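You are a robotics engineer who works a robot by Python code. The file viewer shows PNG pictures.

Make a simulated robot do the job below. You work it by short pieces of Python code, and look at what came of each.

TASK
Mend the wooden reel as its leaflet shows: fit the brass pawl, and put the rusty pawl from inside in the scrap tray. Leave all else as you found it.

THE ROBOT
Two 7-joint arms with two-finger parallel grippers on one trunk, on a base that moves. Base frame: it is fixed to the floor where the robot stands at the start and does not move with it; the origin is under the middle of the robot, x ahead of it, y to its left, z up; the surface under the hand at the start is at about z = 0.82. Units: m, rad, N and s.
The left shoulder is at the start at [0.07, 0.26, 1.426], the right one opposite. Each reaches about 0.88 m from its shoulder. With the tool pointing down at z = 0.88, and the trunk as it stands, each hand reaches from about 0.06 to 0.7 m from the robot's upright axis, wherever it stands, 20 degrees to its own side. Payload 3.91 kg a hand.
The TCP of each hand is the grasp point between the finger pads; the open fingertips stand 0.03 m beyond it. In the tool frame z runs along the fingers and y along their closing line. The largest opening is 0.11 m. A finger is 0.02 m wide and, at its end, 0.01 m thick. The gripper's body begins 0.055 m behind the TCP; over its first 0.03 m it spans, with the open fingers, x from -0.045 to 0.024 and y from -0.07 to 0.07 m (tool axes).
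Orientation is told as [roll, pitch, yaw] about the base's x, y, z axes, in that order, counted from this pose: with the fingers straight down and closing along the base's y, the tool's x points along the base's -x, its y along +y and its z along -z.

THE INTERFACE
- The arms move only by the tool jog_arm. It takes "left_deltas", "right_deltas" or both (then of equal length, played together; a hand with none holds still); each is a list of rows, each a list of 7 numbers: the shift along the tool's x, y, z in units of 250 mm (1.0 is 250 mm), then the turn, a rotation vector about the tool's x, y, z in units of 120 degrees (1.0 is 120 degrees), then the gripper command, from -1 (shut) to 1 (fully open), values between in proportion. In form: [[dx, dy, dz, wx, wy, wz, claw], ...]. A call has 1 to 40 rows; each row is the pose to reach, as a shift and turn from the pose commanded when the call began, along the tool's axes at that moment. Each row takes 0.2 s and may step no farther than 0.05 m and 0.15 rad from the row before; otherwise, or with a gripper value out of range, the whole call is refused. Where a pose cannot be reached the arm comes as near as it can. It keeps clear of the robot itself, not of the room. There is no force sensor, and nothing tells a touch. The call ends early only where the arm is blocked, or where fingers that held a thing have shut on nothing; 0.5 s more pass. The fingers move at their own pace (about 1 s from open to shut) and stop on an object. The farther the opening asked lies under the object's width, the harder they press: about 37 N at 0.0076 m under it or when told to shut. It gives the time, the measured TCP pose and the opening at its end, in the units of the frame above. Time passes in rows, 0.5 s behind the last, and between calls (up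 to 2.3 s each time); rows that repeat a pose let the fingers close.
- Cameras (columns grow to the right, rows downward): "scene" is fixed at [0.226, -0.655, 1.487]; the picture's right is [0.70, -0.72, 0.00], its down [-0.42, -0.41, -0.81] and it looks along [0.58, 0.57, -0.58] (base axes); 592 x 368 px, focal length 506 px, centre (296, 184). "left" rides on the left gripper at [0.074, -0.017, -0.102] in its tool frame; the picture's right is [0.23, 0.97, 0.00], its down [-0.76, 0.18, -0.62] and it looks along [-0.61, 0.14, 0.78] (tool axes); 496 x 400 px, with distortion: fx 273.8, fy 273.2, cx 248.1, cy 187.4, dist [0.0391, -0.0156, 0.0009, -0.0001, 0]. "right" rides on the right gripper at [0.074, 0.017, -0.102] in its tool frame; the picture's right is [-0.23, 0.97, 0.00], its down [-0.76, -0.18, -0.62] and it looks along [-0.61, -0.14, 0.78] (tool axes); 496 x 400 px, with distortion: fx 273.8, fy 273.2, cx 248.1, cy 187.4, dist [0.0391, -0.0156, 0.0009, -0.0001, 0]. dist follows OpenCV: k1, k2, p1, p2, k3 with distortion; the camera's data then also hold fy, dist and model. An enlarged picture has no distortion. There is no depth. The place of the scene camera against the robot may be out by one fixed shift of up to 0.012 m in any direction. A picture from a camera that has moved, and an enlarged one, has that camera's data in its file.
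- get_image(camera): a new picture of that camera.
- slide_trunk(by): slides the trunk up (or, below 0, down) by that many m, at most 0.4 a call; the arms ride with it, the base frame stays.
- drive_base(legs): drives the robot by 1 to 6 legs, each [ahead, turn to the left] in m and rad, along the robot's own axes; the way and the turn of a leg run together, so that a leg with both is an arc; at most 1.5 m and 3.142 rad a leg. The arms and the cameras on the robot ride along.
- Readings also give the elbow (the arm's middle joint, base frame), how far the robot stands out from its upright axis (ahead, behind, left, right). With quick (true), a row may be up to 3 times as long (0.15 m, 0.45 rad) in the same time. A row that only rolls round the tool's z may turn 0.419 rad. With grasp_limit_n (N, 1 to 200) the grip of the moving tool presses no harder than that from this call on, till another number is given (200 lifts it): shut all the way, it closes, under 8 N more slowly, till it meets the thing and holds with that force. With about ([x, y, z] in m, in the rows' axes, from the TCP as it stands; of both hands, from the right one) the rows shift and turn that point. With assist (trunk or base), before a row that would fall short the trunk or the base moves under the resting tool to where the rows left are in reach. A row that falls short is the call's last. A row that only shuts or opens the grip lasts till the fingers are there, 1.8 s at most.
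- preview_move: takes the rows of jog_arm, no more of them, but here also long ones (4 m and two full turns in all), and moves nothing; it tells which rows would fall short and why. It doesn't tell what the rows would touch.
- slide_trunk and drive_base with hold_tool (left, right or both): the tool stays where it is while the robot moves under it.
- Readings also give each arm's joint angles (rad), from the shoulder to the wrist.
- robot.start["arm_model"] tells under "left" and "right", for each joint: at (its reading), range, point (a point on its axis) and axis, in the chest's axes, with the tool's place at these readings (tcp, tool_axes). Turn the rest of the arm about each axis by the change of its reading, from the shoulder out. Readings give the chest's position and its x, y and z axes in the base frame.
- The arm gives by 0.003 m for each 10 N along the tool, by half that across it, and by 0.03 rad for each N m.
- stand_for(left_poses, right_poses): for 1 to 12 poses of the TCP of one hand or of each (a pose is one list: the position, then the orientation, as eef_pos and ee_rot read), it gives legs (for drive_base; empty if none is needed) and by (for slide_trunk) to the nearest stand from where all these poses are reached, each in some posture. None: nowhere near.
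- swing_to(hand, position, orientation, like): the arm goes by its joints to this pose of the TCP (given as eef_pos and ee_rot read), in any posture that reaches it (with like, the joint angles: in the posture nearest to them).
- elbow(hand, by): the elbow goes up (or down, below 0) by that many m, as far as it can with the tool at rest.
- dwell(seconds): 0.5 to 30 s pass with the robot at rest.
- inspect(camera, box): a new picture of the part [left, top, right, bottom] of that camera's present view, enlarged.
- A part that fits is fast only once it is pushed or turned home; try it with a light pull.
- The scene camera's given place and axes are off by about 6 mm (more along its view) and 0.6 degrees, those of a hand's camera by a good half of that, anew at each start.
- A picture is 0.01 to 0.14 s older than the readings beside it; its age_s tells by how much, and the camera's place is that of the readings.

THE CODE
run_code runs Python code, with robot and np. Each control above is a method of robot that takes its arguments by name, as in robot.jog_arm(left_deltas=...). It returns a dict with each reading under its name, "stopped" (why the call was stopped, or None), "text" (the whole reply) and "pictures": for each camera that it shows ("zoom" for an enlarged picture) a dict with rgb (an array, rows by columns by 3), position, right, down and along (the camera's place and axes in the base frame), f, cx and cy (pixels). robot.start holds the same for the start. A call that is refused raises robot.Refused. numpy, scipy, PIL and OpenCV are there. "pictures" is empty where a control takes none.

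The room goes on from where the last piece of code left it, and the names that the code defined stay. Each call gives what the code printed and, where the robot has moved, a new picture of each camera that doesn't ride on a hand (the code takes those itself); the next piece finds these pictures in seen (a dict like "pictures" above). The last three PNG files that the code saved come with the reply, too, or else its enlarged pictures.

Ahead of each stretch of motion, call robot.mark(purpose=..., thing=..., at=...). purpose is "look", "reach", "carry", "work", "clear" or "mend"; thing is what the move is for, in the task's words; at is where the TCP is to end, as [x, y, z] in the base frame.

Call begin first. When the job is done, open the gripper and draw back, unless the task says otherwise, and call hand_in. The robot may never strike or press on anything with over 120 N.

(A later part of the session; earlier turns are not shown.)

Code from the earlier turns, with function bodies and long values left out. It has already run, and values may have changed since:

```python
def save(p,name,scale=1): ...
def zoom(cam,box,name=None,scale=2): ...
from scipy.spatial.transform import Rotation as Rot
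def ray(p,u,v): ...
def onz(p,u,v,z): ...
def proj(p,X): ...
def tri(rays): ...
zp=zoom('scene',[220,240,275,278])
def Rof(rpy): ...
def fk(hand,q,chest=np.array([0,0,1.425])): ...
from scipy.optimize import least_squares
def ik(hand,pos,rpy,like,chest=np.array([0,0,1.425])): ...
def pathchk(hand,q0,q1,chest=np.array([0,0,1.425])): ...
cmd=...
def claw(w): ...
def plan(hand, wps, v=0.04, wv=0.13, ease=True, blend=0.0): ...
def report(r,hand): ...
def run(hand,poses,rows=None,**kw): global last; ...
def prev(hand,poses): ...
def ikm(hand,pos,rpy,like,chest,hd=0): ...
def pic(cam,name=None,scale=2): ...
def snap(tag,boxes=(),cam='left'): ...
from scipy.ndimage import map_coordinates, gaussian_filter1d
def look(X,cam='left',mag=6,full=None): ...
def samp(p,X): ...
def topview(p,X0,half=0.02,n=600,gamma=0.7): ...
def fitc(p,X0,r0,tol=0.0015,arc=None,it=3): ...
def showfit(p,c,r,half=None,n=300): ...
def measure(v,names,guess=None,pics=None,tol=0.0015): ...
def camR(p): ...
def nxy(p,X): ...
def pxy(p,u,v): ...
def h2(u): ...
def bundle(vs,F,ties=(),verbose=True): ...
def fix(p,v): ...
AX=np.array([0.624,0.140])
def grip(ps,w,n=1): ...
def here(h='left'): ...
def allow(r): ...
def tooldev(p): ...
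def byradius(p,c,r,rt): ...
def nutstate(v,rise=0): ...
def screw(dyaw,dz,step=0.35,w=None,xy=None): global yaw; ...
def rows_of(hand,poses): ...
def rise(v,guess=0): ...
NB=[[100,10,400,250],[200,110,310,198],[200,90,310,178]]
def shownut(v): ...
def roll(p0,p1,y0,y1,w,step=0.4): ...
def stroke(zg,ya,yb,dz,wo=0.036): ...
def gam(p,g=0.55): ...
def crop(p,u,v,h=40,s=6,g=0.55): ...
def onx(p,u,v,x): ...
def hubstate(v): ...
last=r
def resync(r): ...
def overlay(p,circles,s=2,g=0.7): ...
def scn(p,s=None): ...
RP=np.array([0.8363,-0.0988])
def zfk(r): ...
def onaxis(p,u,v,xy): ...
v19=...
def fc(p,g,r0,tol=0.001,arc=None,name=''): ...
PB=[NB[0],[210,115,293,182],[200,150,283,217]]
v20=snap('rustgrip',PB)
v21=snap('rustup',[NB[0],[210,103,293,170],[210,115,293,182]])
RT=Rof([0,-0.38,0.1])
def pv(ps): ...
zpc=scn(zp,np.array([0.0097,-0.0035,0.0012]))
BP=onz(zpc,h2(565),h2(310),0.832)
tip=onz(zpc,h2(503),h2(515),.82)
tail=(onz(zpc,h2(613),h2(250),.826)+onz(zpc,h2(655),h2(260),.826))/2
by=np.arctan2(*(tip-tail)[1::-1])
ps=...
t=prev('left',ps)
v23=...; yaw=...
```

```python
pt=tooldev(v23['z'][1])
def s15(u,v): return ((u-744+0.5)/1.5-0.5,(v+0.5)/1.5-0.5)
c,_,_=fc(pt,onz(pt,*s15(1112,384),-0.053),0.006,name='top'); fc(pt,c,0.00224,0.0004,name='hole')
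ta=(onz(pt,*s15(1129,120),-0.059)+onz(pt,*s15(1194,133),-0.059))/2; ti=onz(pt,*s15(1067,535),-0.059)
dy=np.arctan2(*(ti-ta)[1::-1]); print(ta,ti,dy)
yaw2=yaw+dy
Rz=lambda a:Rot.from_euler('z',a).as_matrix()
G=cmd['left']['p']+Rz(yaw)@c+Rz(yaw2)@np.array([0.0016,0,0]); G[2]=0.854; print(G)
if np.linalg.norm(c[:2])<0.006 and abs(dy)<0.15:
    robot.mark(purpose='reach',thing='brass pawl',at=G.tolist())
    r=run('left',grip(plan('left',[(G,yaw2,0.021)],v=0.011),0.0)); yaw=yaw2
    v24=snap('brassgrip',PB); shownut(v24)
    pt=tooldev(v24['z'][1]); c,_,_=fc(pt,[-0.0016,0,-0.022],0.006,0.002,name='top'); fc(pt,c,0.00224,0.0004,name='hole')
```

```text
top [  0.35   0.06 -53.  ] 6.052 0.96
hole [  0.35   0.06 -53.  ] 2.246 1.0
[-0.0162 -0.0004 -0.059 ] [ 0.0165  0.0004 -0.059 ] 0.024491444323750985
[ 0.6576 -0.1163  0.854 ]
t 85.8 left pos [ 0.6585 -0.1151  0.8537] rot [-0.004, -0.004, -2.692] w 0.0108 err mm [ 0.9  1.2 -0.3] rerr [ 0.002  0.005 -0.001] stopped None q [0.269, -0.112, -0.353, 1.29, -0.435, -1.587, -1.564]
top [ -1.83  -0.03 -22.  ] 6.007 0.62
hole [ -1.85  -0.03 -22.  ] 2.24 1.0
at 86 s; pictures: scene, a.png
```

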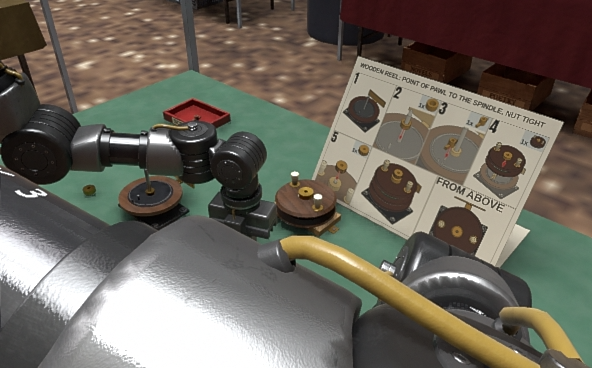

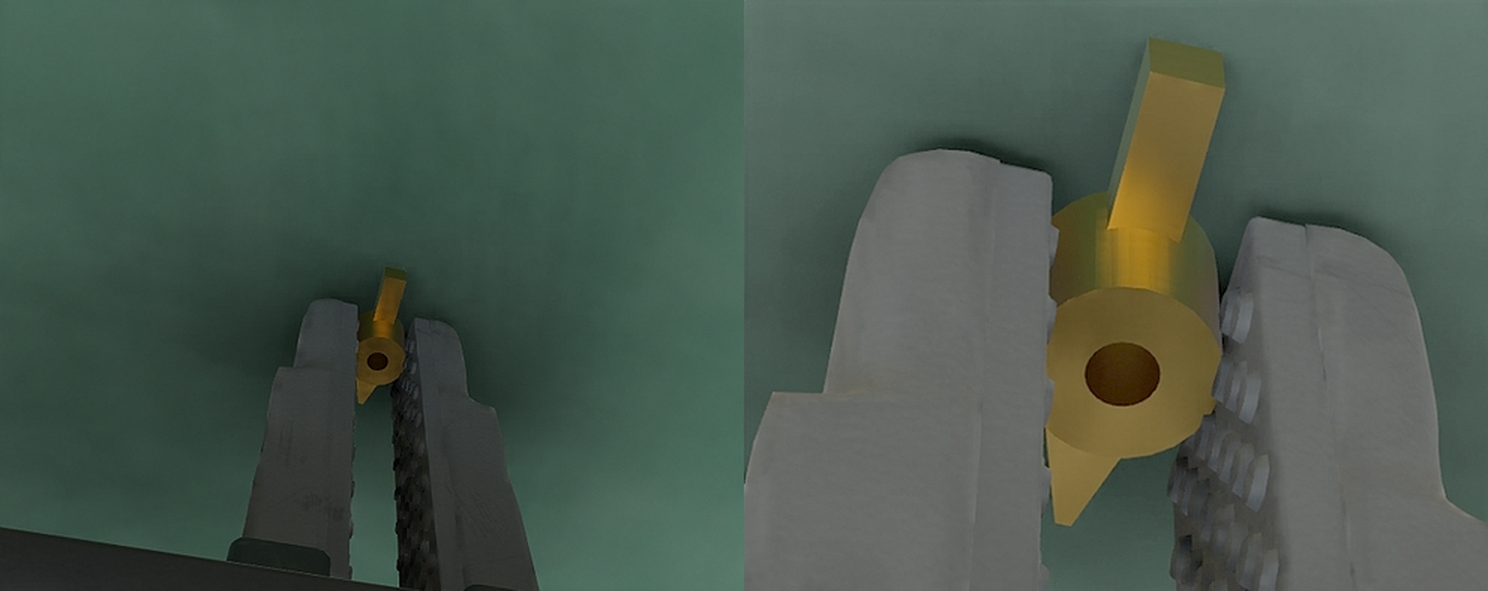

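```python
G=cmd['left']['p']
HP=np.array([0.5975,0.1374,0.911])
ps=plan('left',[((G[0],G[1],0.875),yaw+0.05,None),((0.645,-0.08,0.91),-1.9,None),((0.598,0.06,0.916),-0.1,None),((0.596,0.12,0.914),0.04,None)],v=0.03,wv=0.145,blend=0.5)
ps+=[(np.array([0.597,0.132,0.913]),Rof([0,0,0.05]),0.0),(HP,Rof([0,0,0.05]),0.0)]
t=prev('left',ps)
if 'every row' in t:
    robot.mark(purpose='carry',thing='brass pawl',at=[HP[0],HP[1],0.896])
    r=run('left',ps); yaw=0.05
    v25=snap('hover',[NB[0],[210,103,293,170],[210,115,293,182]]); shownut(v25)
    zs25=zoom('scene',[105,160,205,222],'c.png',1.5); zoom('scene',[150,88,245,147],'b.png',1.5)
def platefit(v,c0,z):
    p=tooldev(v['z'][0]); c=np.r_[c0,z]; a=np.radians(np.r_[np.linspace(50,115,130),np.linspace(-120,-55,130),np.linspace(150,215,130)])
    r_=0.064
    for tol in (0.0015,0.0008):
        rr=np.linspace(r_-tol,r_+tol,81)
        X=np.stack([c[0]+np.outer(np.cos(a),rr),c[1]+np.outer(np.sin(a),rr),np.full((len(a),81),z)],-1)
        g=np.linalg.norm(gaussian_filter1d(samp(p,X),4,axis=1,order=1),axis=2); re=rr[g.argmax(1)]
        E=np.c_[c[0]+re*np.cos(a),c[1]+re*np.sin(a)]
        s=least_squares(lambda x:np.linalg.norm(E-x[:2],axis=1)-x[2],np.r_[c[:2],r_],loss='soft_l1',f_scale=0.0002); c[:2]=s.x[:2]; r_=s.x[2]
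    return c,r_,np.std(s.fun),byradius(p,c,r_,0.0641)
for v,zt_ in [(v19,0.922),(v20,0.896),(v21,0.913),(v25,0.911)]:
    c,r_,sd,cc=platefit(v,[0.0267 if v is not v19 else 0.028,0 if v is not v19 else -0.0015],0.8615-zt_); print(v['tag'],(c*1000).round(2),round(r_*1000,3),round(sd*1000,2),(cc*1000).round(2))
```

```text
every row is in reach
t 92.7 left pos [0.5973 0.1366 0.9104] rot [0.002, -0.005, 0.041] w 0.0108 err mm [-0.2 -0.8 -0.6] rerr [ 0.002 -0.005 -0.009] stopped None q [0.707, 0.803, -1.347, 1.983, -1.381, -0.7, 2.979]
overpawl [ 28.71  -1.56 -60.5 ] 64.087 0.18 [ 28.74  -1.56 -60.53]
rustgrip [ 26.78  -0.23 -34.5 ] 64.275 0.15 [ 26.5   -0.28 -34.13]
rustup [ 27.25   0.79 -51.5 ] 64.103 0.14 [ 27.24   0.79 -51.49]
hover [ 27.17   1.18 -49.5 ] 63.959 0.16 [ 27.4    1.22 -49.83]
at 93 s; pictures: scene, a.png, c.png, b.png
```

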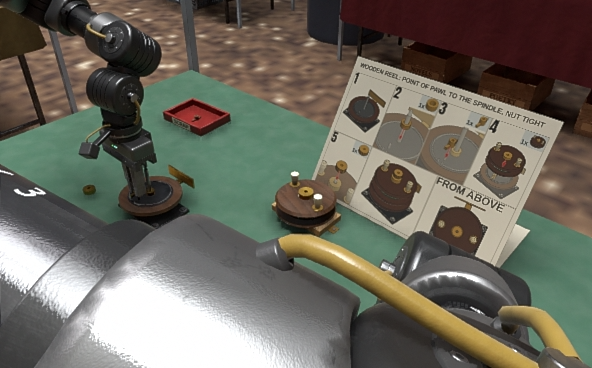

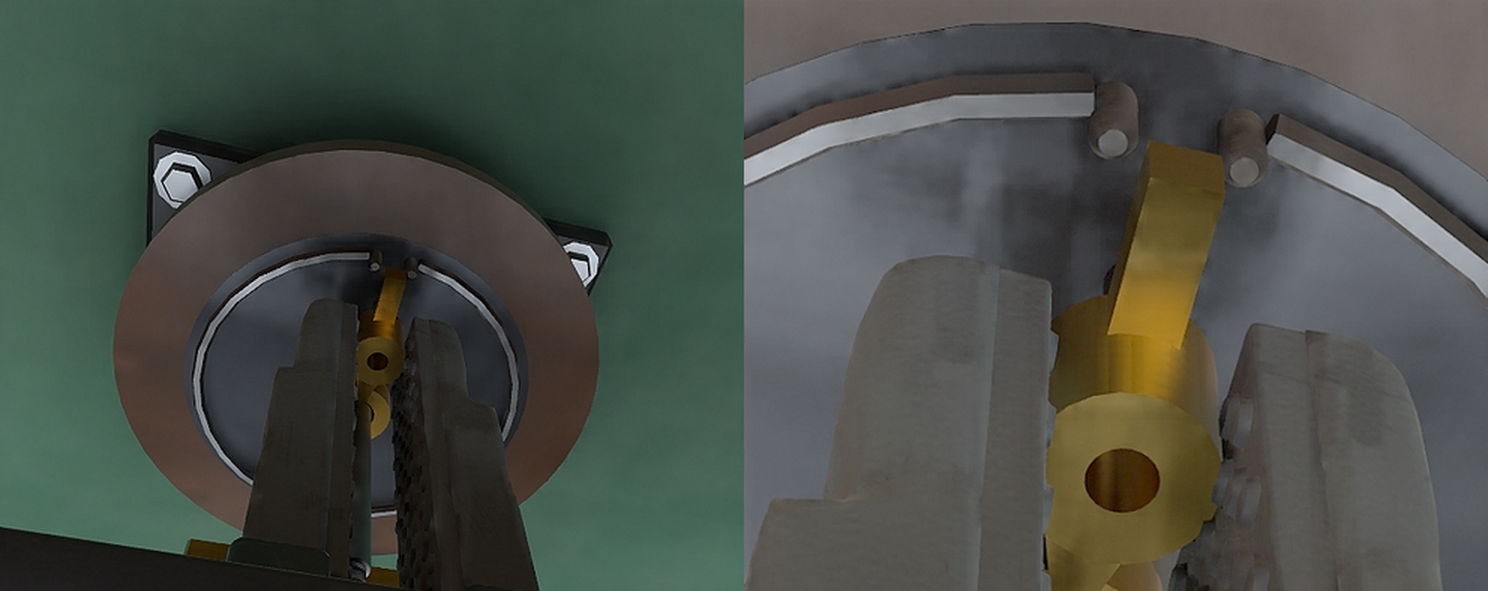

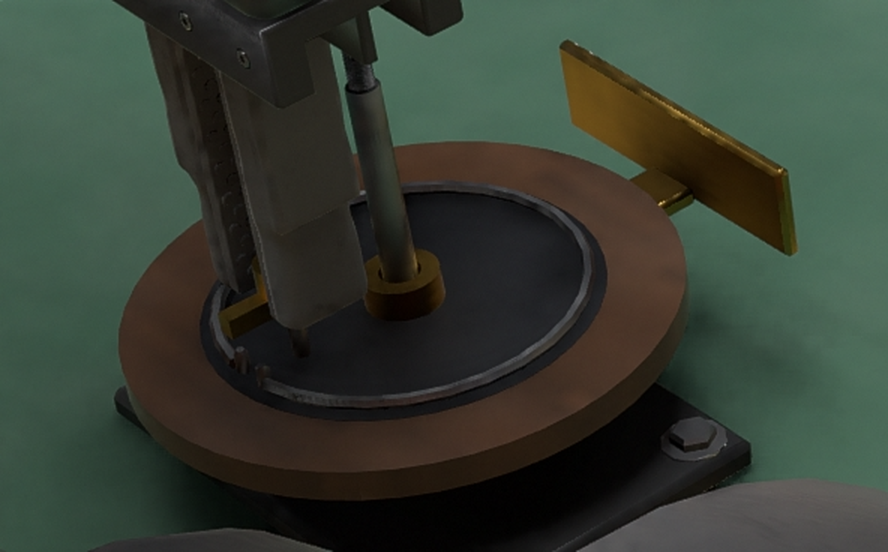

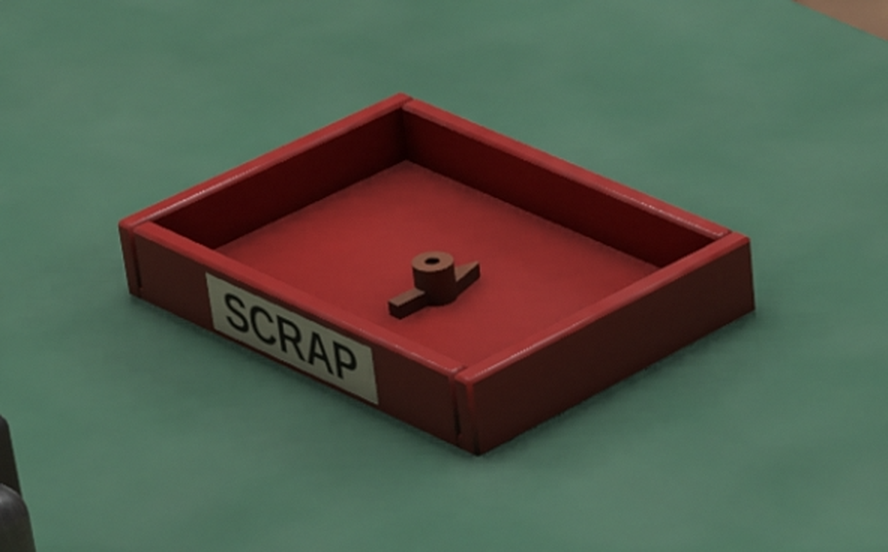

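```python
def pinoff(tag,zt_=None):
    zt_=zt_ or cmd['left']['p'][2]
    v=snap(tag,[NB[0],[210,103,293,170],[210,115,293,182]])
    c,r_,sd,cc=platefit(v,[0.0268,0.0005],0.8615-zt_); print('plate',(c*1000).round(2),round(r_*1000,3),(cc*1000).round(2))
    zpl=cc[2]; pt=tooldev(v['z'][1]); g=np.r_[cc[:2]-[0.0412,0.0002],zpl+0.0075]
    a,_,_=fc(pt,g-[0,0.00427,0],0.00091,0.00035,name='postR'); b,_,_=fc(pt,g+[0,0.00427,0],0.00091,0.00035,name='postL')
    m=(a+b)/2; d=(cc-m)[:2]; ang=np.arctan2(d[1],d[0]); pin=m[:2]+0.01295*d/np.linalg.norm(d)
    hole,_,_=fc(tooldev(v['z'][2]),[-0.00185,0,-0.022],0.00224,0.0006,name='hole')
    off=pin-hole[:2]; print('len',np.linalg.norm(d),'angle',round(ang,4),'pin',(pin*1000).round(2),'offset',(off*1000).round(2)); return v,off,ang
v26,off,ang=pinoff('hover2')
T=cmd['left']['p']+Rz(yaw)@np.r_[off,0]; print(T)
print(pv([(np.r_[T[:2],z],Rof([0,0,0.05]),0) for z in (0.91,0.908,0.906,0.903,0.9,0.897,0.8955)]))
print(last['text'])
```

```text
plate [ 27.18   1.18 -49.5 ] 63.966 [ 27.4    1.23 -49.81]
postR [-13.62  -3.28 -42.31] 0.904 0.89
postL [-13.58   5.31 -42.31] 0.94 0.87
hole [ -1.83  -0.02 -22.  ] 2.239 1.0
len 0.041002109666550116 angle 0.0051 pin [-0.65  1.08] offset [1.18 1.1 ]
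[0.5986 0.1386 0.911 ]
every row is in reach
time: 92.7
left_eef_pos: [0.5973, 0.1366, 0.9104]
left_ee_rot: [0.002, -0.005, 0.041]
left_width: 0.0108
left_joint angles: [0.707, 0.803, -1.347, 1.983, -1.381, -0.7, 2.979]
left_elbow: [0.6021, 0.3728, 1.2156]
right_eef_pos: [0.4657, -0.5459, 0.9513]
right_ee_rot: [0.0, 0.001, -0.322]
right_width: 0.1099
right_joint angles: [1.225, 0.97, -1.854, 1.761, -1.04, -0.291, 2.311]
right_elbow: [0.2927, -0.6505, 1.3374]
left joints allow a turn about the tool's z of: [6.109, 0.0]
trunk travel left (down, up): [-0.936, 0.004]
robot x, y, heading: [0.1929, -0.0287, -0.322]
stands out: [0.498, 0.284, 0.584, 0.632]
chest position: [0.1937, -0.0309, 1.4251]
chest axes: [[0.9482, -0.3177, 0.0], [0.3177, 0.9482, -0.0003], [0.0001, 0.0003, 1.0]]
at 93 s; pictures: scene, 257_zoom.png, 258_zoom.png, 259_zoom.png
```

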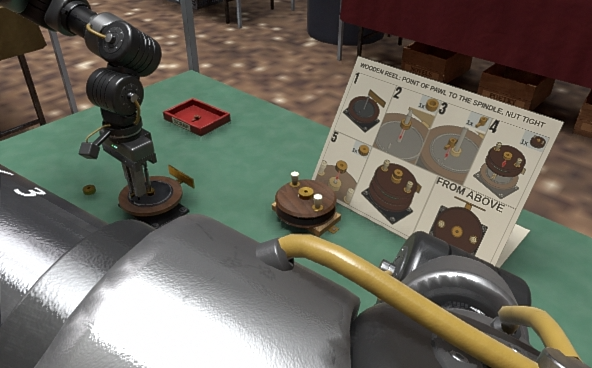

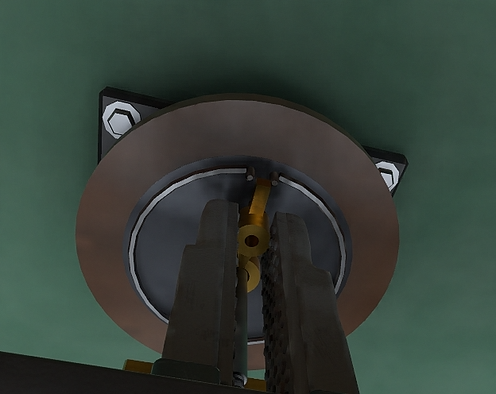

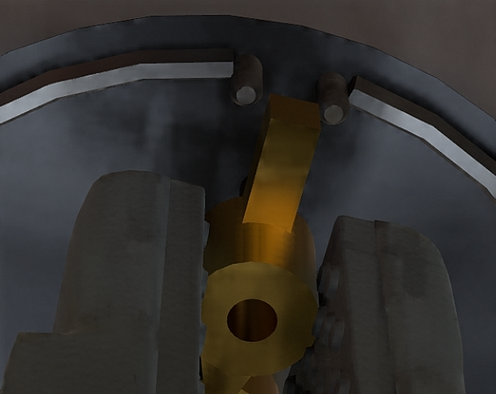

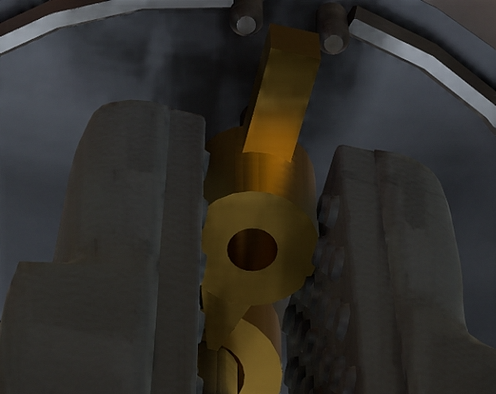

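```python
T=np.array([0.5985,0.1385])
Rp=Rof([0,0,0.048])
r=run('left',[(np.r_[T,z],Rp,0.0) for z in (0.9098,0.9083)])
v27,off,ang=pinoff('hover3'); shownut(v27)
```

```text
t 93.4 left pos [0.5985 0.1387 0.9079] rot [-0.001, -0.007, 0.044] w 0.0108 err mm [ 0.   0.2 -0.4] rerr [-0.001 -0.007 -0.004] stopped None q [0.737, 0.81, -1.403, 1.976, -1.332, -0.691, 2.967]
plate [ 25.06  -0.41 -46.8 ] 63.822 [ 25.5   -0.33 -47.44]
postR [-15.55  -4.86 -39.94] 0.909 1.0
postL [-15.59   3.71 -39.94] 0.886 0.76
hole [ -1.83  -0.02 -22.  ] 2.238 1.0
len 0.041072133335766176 angle 0.0062 pin [-2.62 -0.5 ] offset [-0.79 -0.47]
at 93 s; pictures: scene, a.png
```

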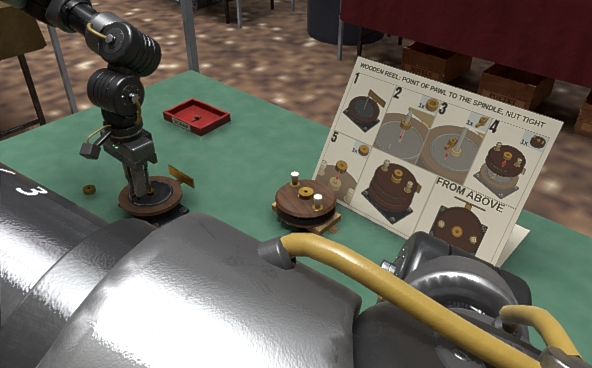

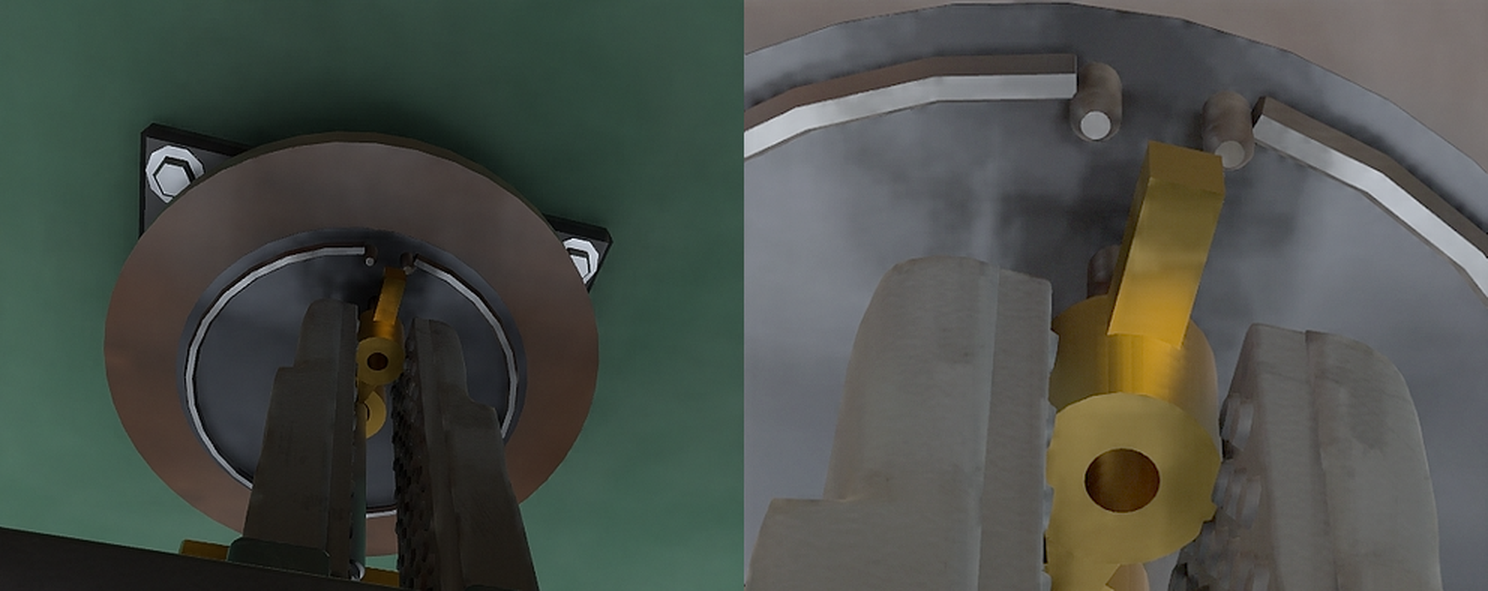

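```python
T=np.array([0.5979,0.13812])
r=run('left',[(np.r_[T,z],Rp,0.0) for z in (0.908,0.9075,0.9065,0.905,0.9038)])
v28,off,ang=pinoff('enter'); shownut(v28)
```

```text
t 94.6 left pos [0.5991 0.138  0.9054] rot [0.001, -0.005, 0.044] w 0.0108 err mm [ 1.2 -0.1  1.6] rerr [ 0.001 -0.005 -0.004] stopped None q [0.787, 0.81, -1.491, 1.967, -1.274, -0.677, 2.969]
plate [ 24.55   0.38 -42.3 ] 63.192 [ 26.     0.66 -44.36]
postR [-15.06  -3.92 -36.86] 0.905 1.0
postL [-15.1    4.62 -36.86] 0.908 0.91
hole [ -1.83  -0.03 -22.  ] 2.229 1.0
len 0.041088295842818534 angle 0.0077 pin [-2.13  0.45] offset [-0.3   0.47]
at 95 s; pictures: scene, a.png
```

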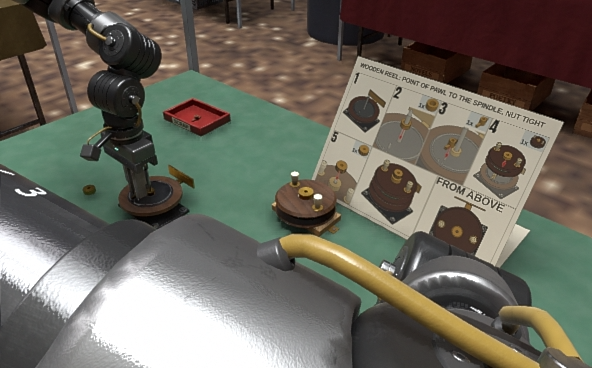

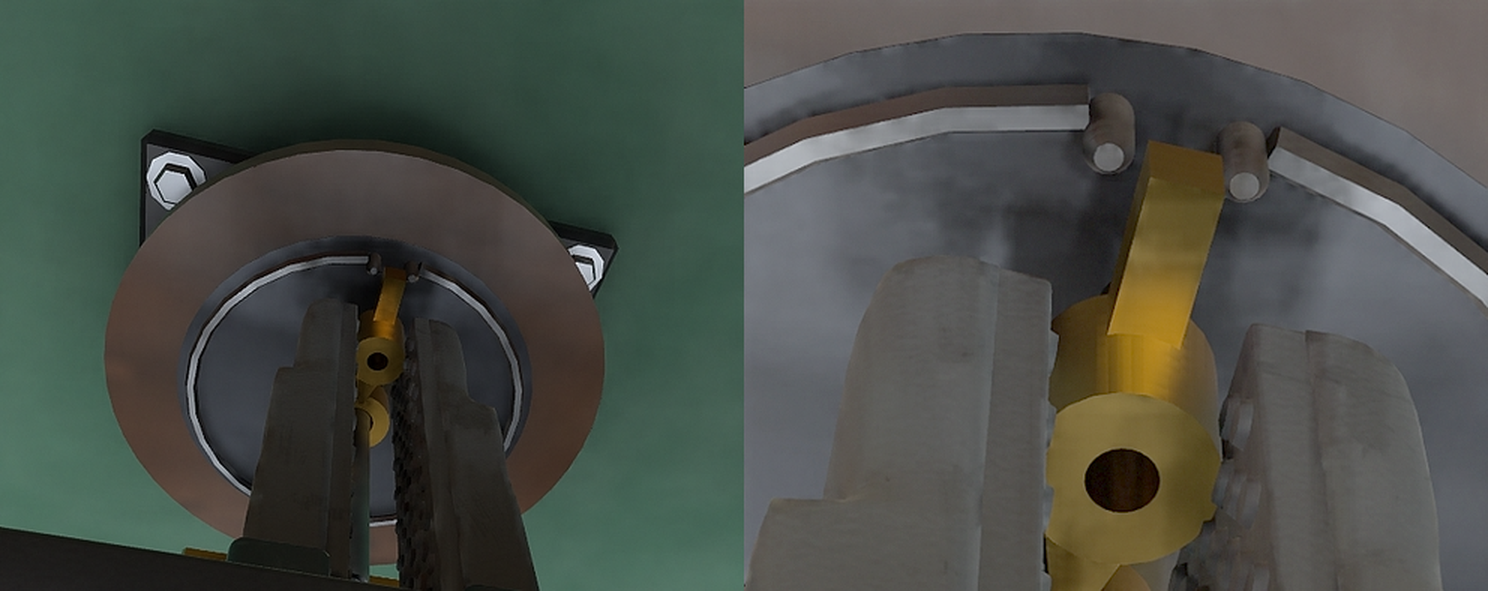

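```python
v29,off,ang=pinoff('enter2',0.9052)
c,r_,sd,cc=platefit(v29,[0.026,0.0005],-0.0437)
if cc[2]<-0.0436:
    T=T+(Rz(yaw)@np.r_[off,0])[:2]; print(T)
    r=run('left',[(np.r_[T,0.9038],Rp,0.0)])
    v30,off,ang=pinoff('enter3',0.9045); shownut(v30)
else: shownut(v29)
```

```text
plate [ 25.5    0.55 -43.7 ] 63.781 [ 26.01   0.65 -44.42]
postR [-15.04  -3.92 -36.92] 0.905 1.0
postL [-15.05   4.64 -36.92] 0.919 0.9
hole [ -1.83  -0.02 -22.  ] 2.229 1.0
len 0.0410521287891592 angle 0.0069 pin [-2.09  0.45] offset [-0.26  0.47]
[0.5976 0.1386]
t 95.2 left pos [0.5979 0.1405 0.9044] rot [-0.003, -0.005, 0.044] w 0.0108 err mm [0.3 1.9 0.6] rerr [-0.003 -0.005 -0.004] stopped None q [0.784, 0.815, -1.489, 1.969, -1.265, -0.679, 2.96]
plate [ 26.69  -0.09 -43.  ] 64.277 [ 26.41  -0.15 -42.6 ]
postR [-14.65  -4.71 -35.1 ] 0.912 1.0
postL [-14.65   3.82 -35.1 ] 0.935 0.76
hole [ -1.83  -0.03 -22.  ] 2.229 1.0
len 0.04105946787160599 angle 0.0073 pin [-1.7  -0.35] offset [ 0.13 -0.32]
at 95 s; pictures: scene, a.png
```

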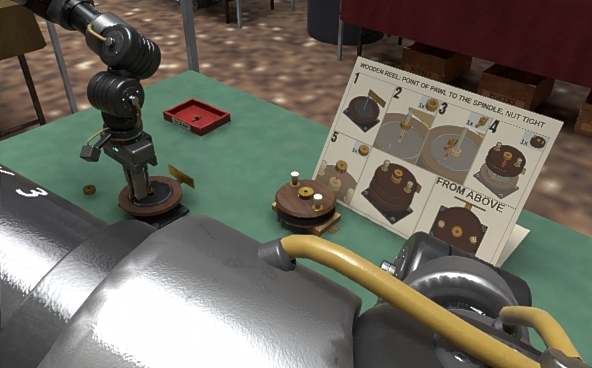

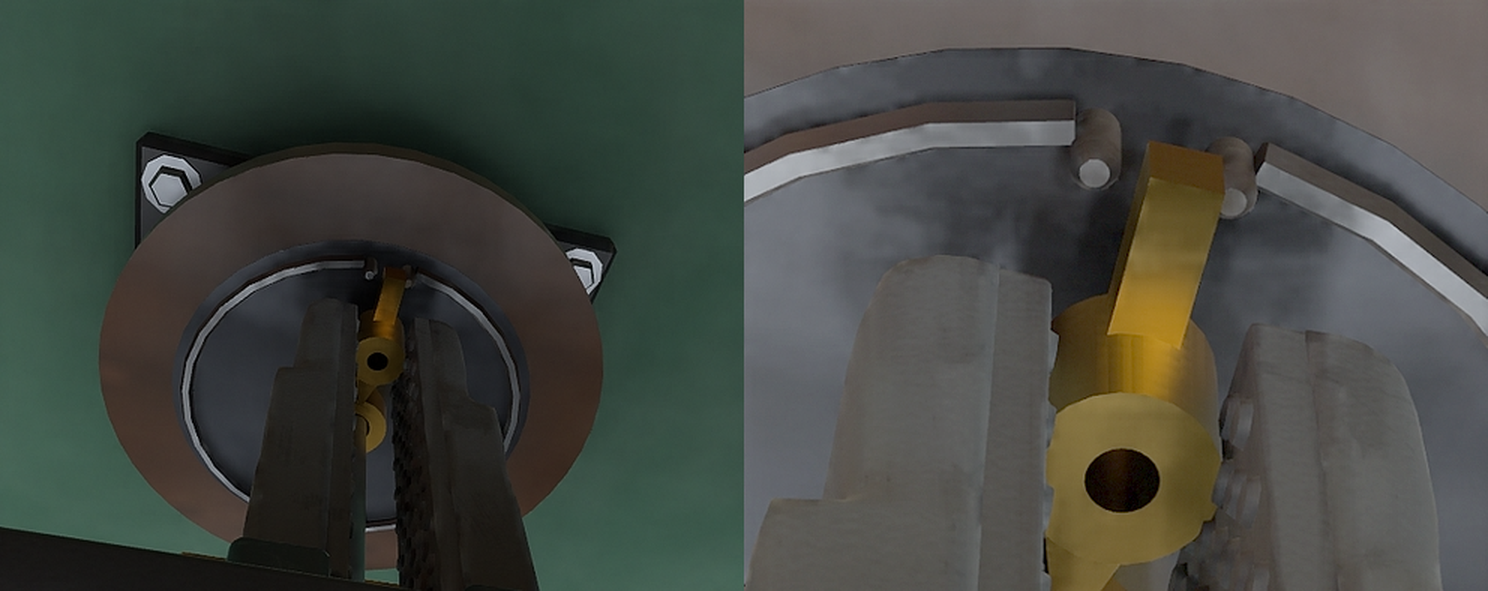

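```python
T=T+[0.0001,-0.00028]
robot.mark(purpose='work',thing='brass pawl',at=[T[0],T[1],0.8945])
r=run('left',[(np.r_[T,z],Rp,0.0) for z in (0.903,0.9015,0.8995,0.8975,0.896,0.8945)])
v31,off,ang=pinoff('home',0.8957); save(np.hstack([v31['z'][0]['rgb'],gam(v31['z'][2],0.6)]),'a.png',1.5)
fc(tooldev(v31['z'][2]),[-0.0018,0,-0.023],0.00134,0.0005,name='pin top')
zoom('scene',[105,160,205,222],'c.png',1.5)
```

```text
t 96.7 left pos [0.5979 0.1393 0.8955] rot [0.001, -0.007, 0.044] w 0.0108 err mm [0.2 1.  1. ] rerr [ 0.001 -0.007 -0.004] stopped None q [0.768, 0.808, -1.489, 1.937, -1.239, -0.686, 2.925]
plate [ 25.8   -0.08 -34.2 ] 63.973 [ 26.01  -0.04 -34.47]
postR [-15.08  -4.62 -26.97] 0.913 1.0
postL [-15.13   3.93 -26.97] 0.909 1.0
hole [ -1.8   -0.02 -22.  ] 2.206 0.96
len 0.04110849027233842 angle 0.0074 pin [-2.15 -0.25] offset [-0.36 -0.23]
pin top [ -2.06  -0.13 -23.  ] 1.318 1.0
at 97 s; pictures: scene, a.png, c.png
```

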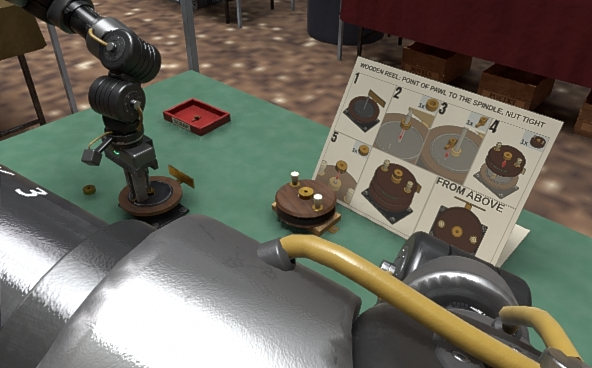

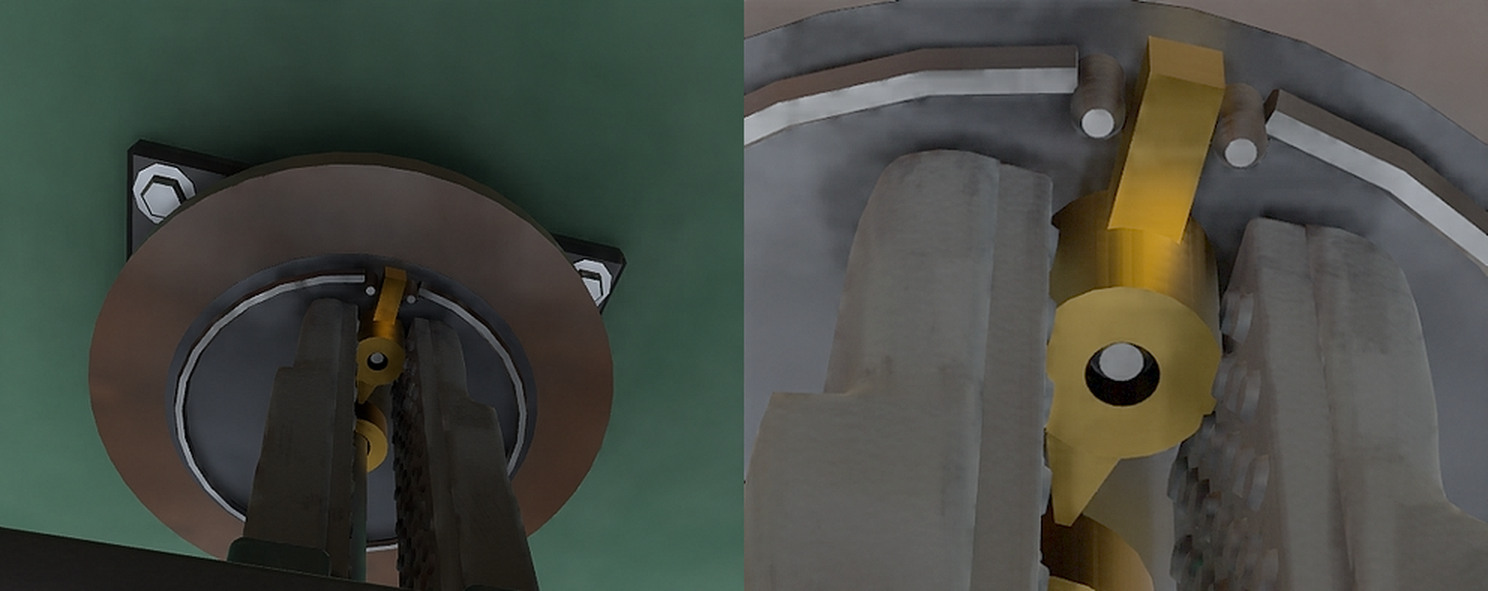

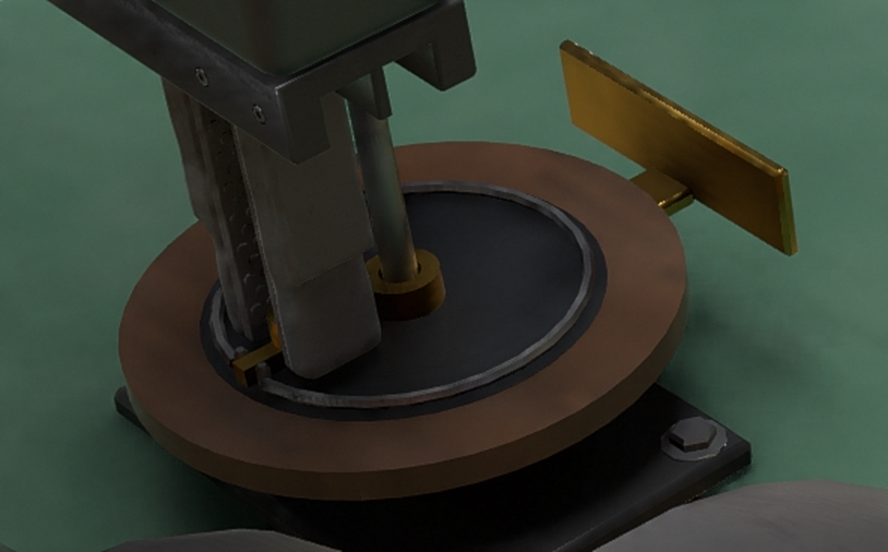

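```python
robot.mark(purpose='clear',thing='brass pawl',at=[0.5955,0.139,0.922])
ps=[(np.r_[T,0.8955],Rp,0.0),(np.r_[T,0.8955],Rp,0.022)]+[(np.array(p),Rof([0,0,y]),w) for p,y,w in [((T[0],T[1],0.901),0.04,0.022),((0.597,0.138,0.912),0.0,0.024),((0.596,0.137,0.922),-0.06,0.027)]]
t=prev('left',ps)
if 'every row' in t:
    r=run('left',ps); yaw=-0.06
    v32=snap('seated',[NB[0],[200,90,310,178]]); shownut(v32)
    zs32=zoom('scene',[105,160,205,222],'c.png',1.5)
    c,r_,sd,cc=platefit(v32,(Rz(0.06)@np.array([0.0277,0.002,0]))[:2],-0.0605); print(cc)
    pt=tooldev(v32['z'][1]); g=np.r_[cc[:2]-(Rz(0.105)@np.array([0.0282,0,0]))[:2],cc[2]+0.0125]
    a,_,_=fc(pt,g,0.006,name='top'); fc(pt,a-[0,0,0.001],0.00134,0.0005,name='pin')
    for y1 in (-0.273,-0.8,-1.32,-1.84):
        y2=y1+0.323
        ch=[((0.596,0.09,0.935),-0.3),((0.64,0.03,0.945),(y1-0.3)/2),((RP[0],RP[1],0.95),y1),((RP[0],RP[1],0.8997),y1),((RP[0],RP[1],0.94),y1),((0.72,0.04,1.02),y2),((AX[0],AX[1],1.02),y2),((AX[0],AX[1],0.942),y2)]
        print(y1,pv([(np.array(p),Rof([0,0,y]),0.03) for p,y in ch]))
```

```text
every row is in reach
t 98.5 left pos [0.5964 0.1364 0.9228] rot [0.005, 0.001, -0.063] w 0.0266 err mm [ 0.4 -0.6  0.8] rerr [ 0.005  0.001 -0.003] stopped None q [0.857, 0.81, -1.541, 2.025, -1.312, -0.649, 2.953]
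[ 0.0273  0.0044 -0.0612]
top [ -0.43   1.54 -48.74] 6.018 0.98
pin [ -0.76   1.43 -49.74] 1.367 0.94
-0.273 left hand would fall short: row 6, 7, 8 (row 6: joint 5, 7 at its end (1 is at the shoulder); short by 0.017 m and 0.035 rad; another posture of the arm reaches the last 
-0.8 every row is in reach
-1.32 every row is in reach
-1.84 every row is in reach
at 99 s; pictures: scene, a.png, c.png
```

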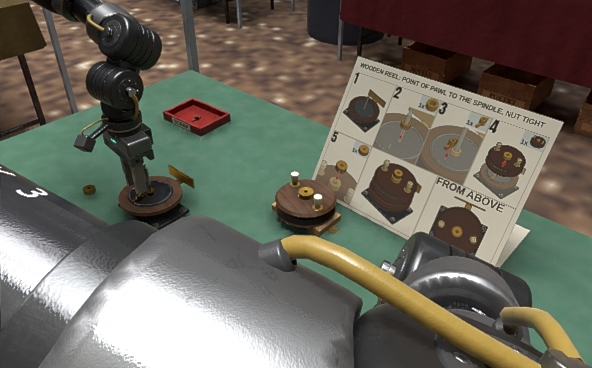

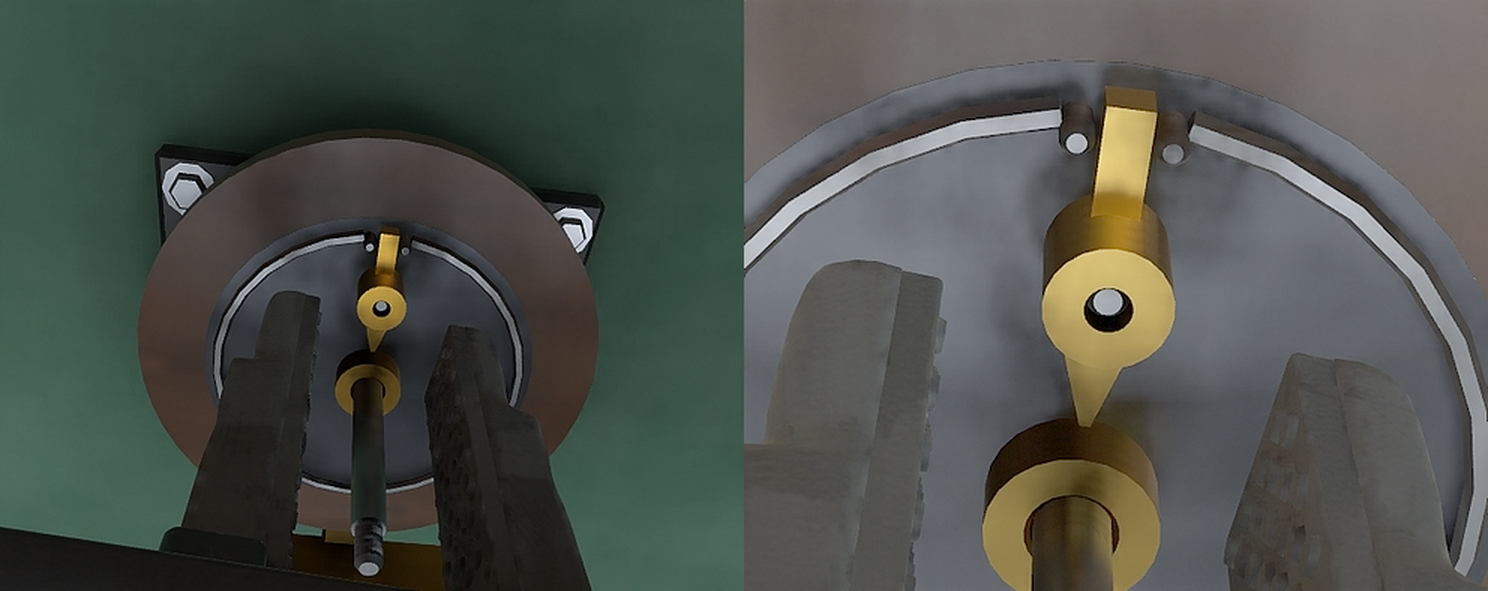

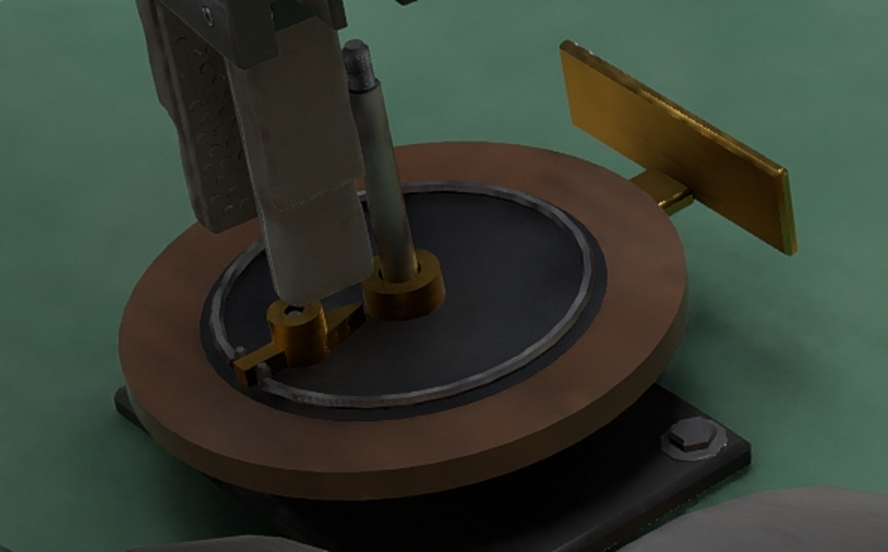

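```python
y1=-1.844
ps=plan('left',[((0.594,0.10,0.932),-0.25,0.03),((0.64,0.04,0.945),-0.65,0.034),((RP[0]-0.005,RP[1]+0.004,0.952),-1.7,0.04),((RP[0],RP[1],0.928),y1,0.04)],v=0.04,wv=0.145,blend=0.5)
t=prev('left',ps)
if 'every row' in t:
    robot.mark(purpose='reach',thing='spool of the reel',at=[RP[0],RP[1],0.8997])
    r=run('left',ps); yaw=y1
    v33=snap('overspool',[NB[0],[200,90,310,178]]); shownut(v33)
    pt=tooldev(v33['z'][1]); c,r_,_=fc(pt,[0,0,-0.0483],0.01484,0.0025,name='hub'); fc(tooldev(v33['z'][0]),c-[0,0,0.0115],0.0576,0.002,name='spool')
    zs33=zoom('scene',[105,160,205,222],'c.png',2)
```

```text
every row is in reach
t 102.0 left pos [ 0.8366 -0.0994  0.9279] rot [0.0, 0.001, -1.849] w 0.0387 err mm [ 0.3 -0.6 -0.1] rerr [ 0.001 -0.    -0.005] stopped None q [1.26, -0.084, -2.135, 0.452, -1.035, 0.309, 0.757]
hub [ -1.33   0.75 -48.3 ] 14.831 0.98
spool [ -1.09   0.75 -59.8 ] 57.702 0.68
at 102 s; pictures: scene, a.png, c.png
```

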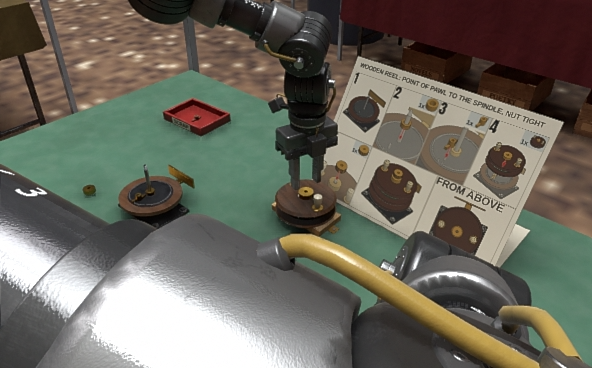

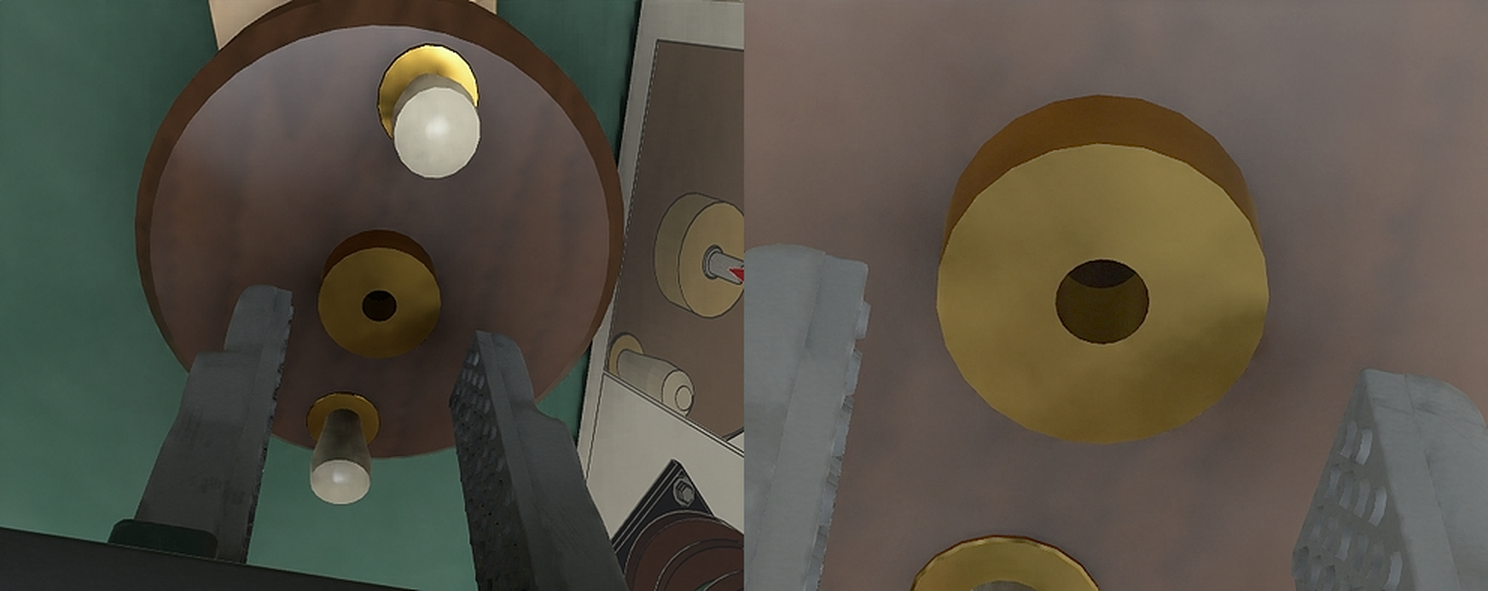

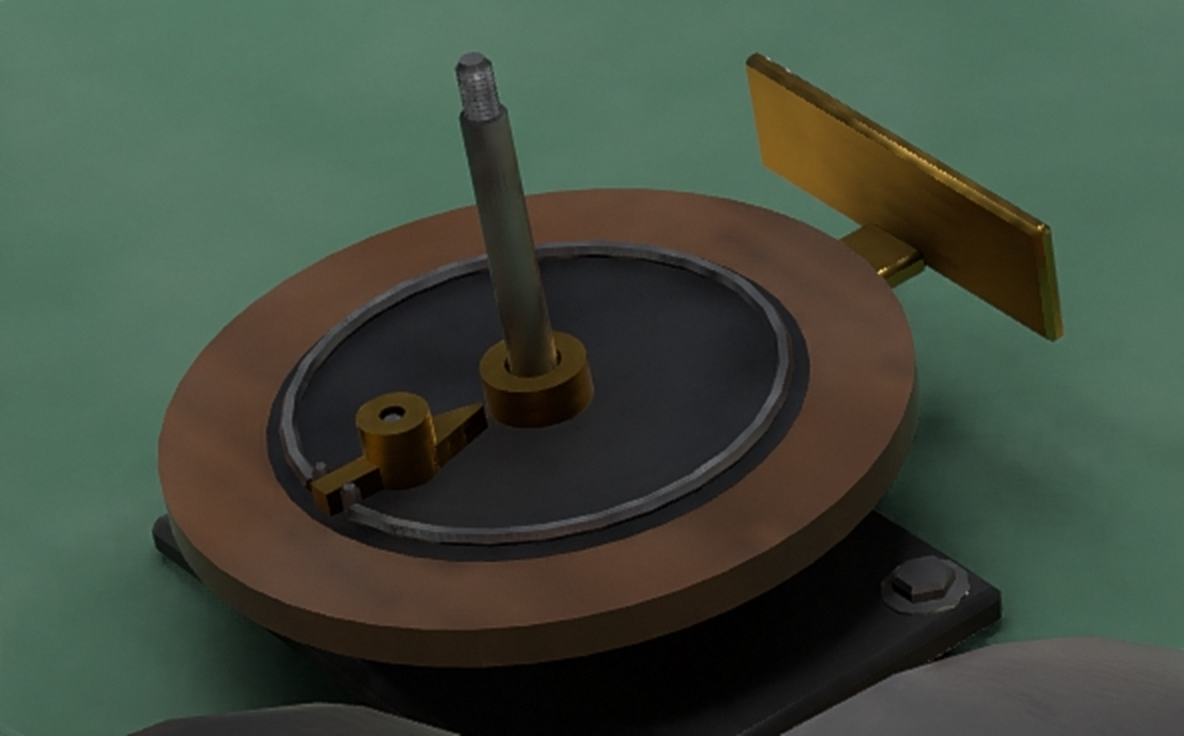

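```python
G=cmd['left']['p']+Rz(yaw)@np.array([-0.001,0.00075,0]); G[2]=0.8997
ps=grip(plan('left',[(G,None,None)],v=0.012),0.0); t=prev('left',ps)
if 'every row' in t:
    r=run('left',ps)
    v34=snap('spoolgrip2',[NB[0],NB[1]]); hubstate(v34); shownut(v34)
```

```text
every row is in reach
t 103.9 left pos [ 0.8357 -0.0986  0.8984] rot [-0.002, 0.001, -1.849] w 0.0296 err mm [-1.6 -0.6 -1.3] rerr [ 0.002  0.002 -0.005] stopped None q [1.182, -0.178, -2.456, 0.278, -0.867, 0.578, 0.899]
hub [ -0.74  -0.17 -20.  ] 14.88 0.87
spool [ -0.53  -0.09 -31.5 ] 57.82 0.72
at 104 s; pictures: scene, a.png
```

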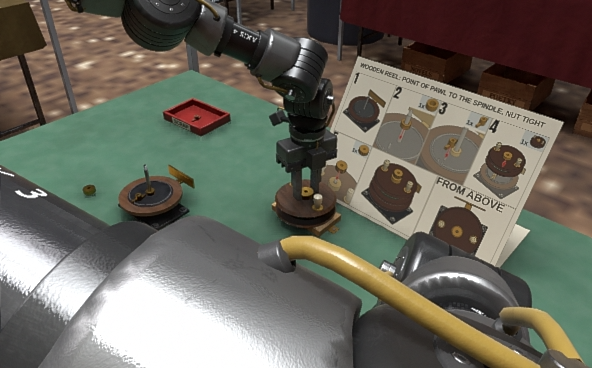

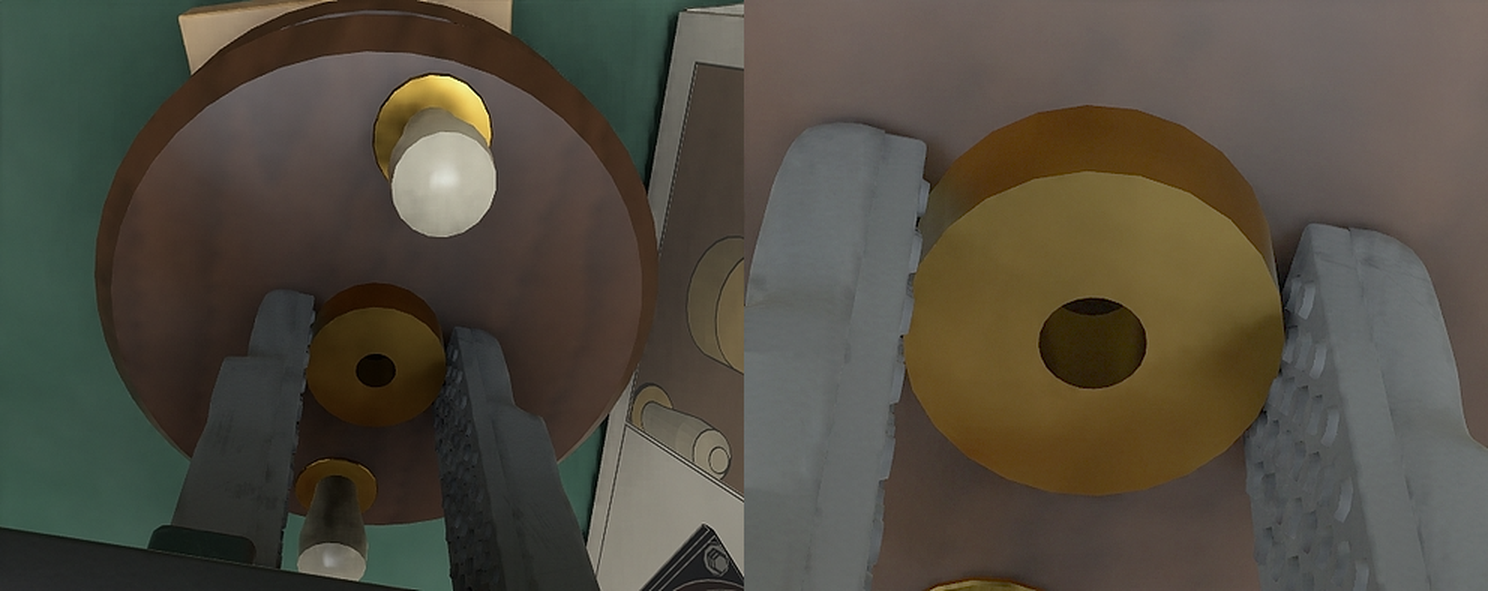

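```python
G=cmd['left']['p']; y2=-1.52; SP=np.array([0.6239,0.1389])
ps=plan('left',[((G[0],G[1],0.925),None,None)],v=0.012)[:-1]
cm=dict(cmd['left']); cmd['left']=dict(p=ps[-1][0],R=ps[-1][1],w=0.0)
ps+=plan('left',[((0.81,-0.07,0.97),-1.8,None),((0.71,0.04,1.024),-1.6,None),((SP[0]+0.004,SP[1]-0.004,1.022),y2,None)],v=0.035,blend=0.5)
cmd['left']=cm
ps+=[(np.r_[SP,z],Rof([0,0,y2]),0.0) for z in (1.018,1.013,1.0105)]
t=prev('left',ps+[(np.r_[SP,z],Rof([0,0,y2]),0.0) for z in (1.0,0.98,0.96,0.94)])
if 'every row' in t:
    robot.mark(purpose='carry',thing='spool of the reel',at=[SP[0],SP[1],0.942])
    r=run('left',ps); yaw=y2
    v35=snap('spoolhover',[NB[0],NB[1],[190,0,340,120]]); hubstate(v35); save(v35['full'],'a.png',1.5); save(gam(v35['z'][2],0.7),'b.png',2)
    zs35=zoom('scene',[95,125,205,215],'c.png',2)
```

```text
every row is in reach
t 107.7 left pos [0.6249 0.139  1.0105] rot [-0.001, 0.004, -1.525] w 0.0294 err mm [1.  0.1 0. ] rerr [ 0.004  0.001 -0.005] stopped None q [1.36, 0.824, -1.941, 2.208, -1.22, -0.422, 1.705]
hub [ -0.84  -0.21 -20.  ] 14.85 0.92
spool [ -0.65  -0.15 -31.5 ] 57.74 0.65
at 108 s; pictures: scene, a.png, b.png, c.png
```

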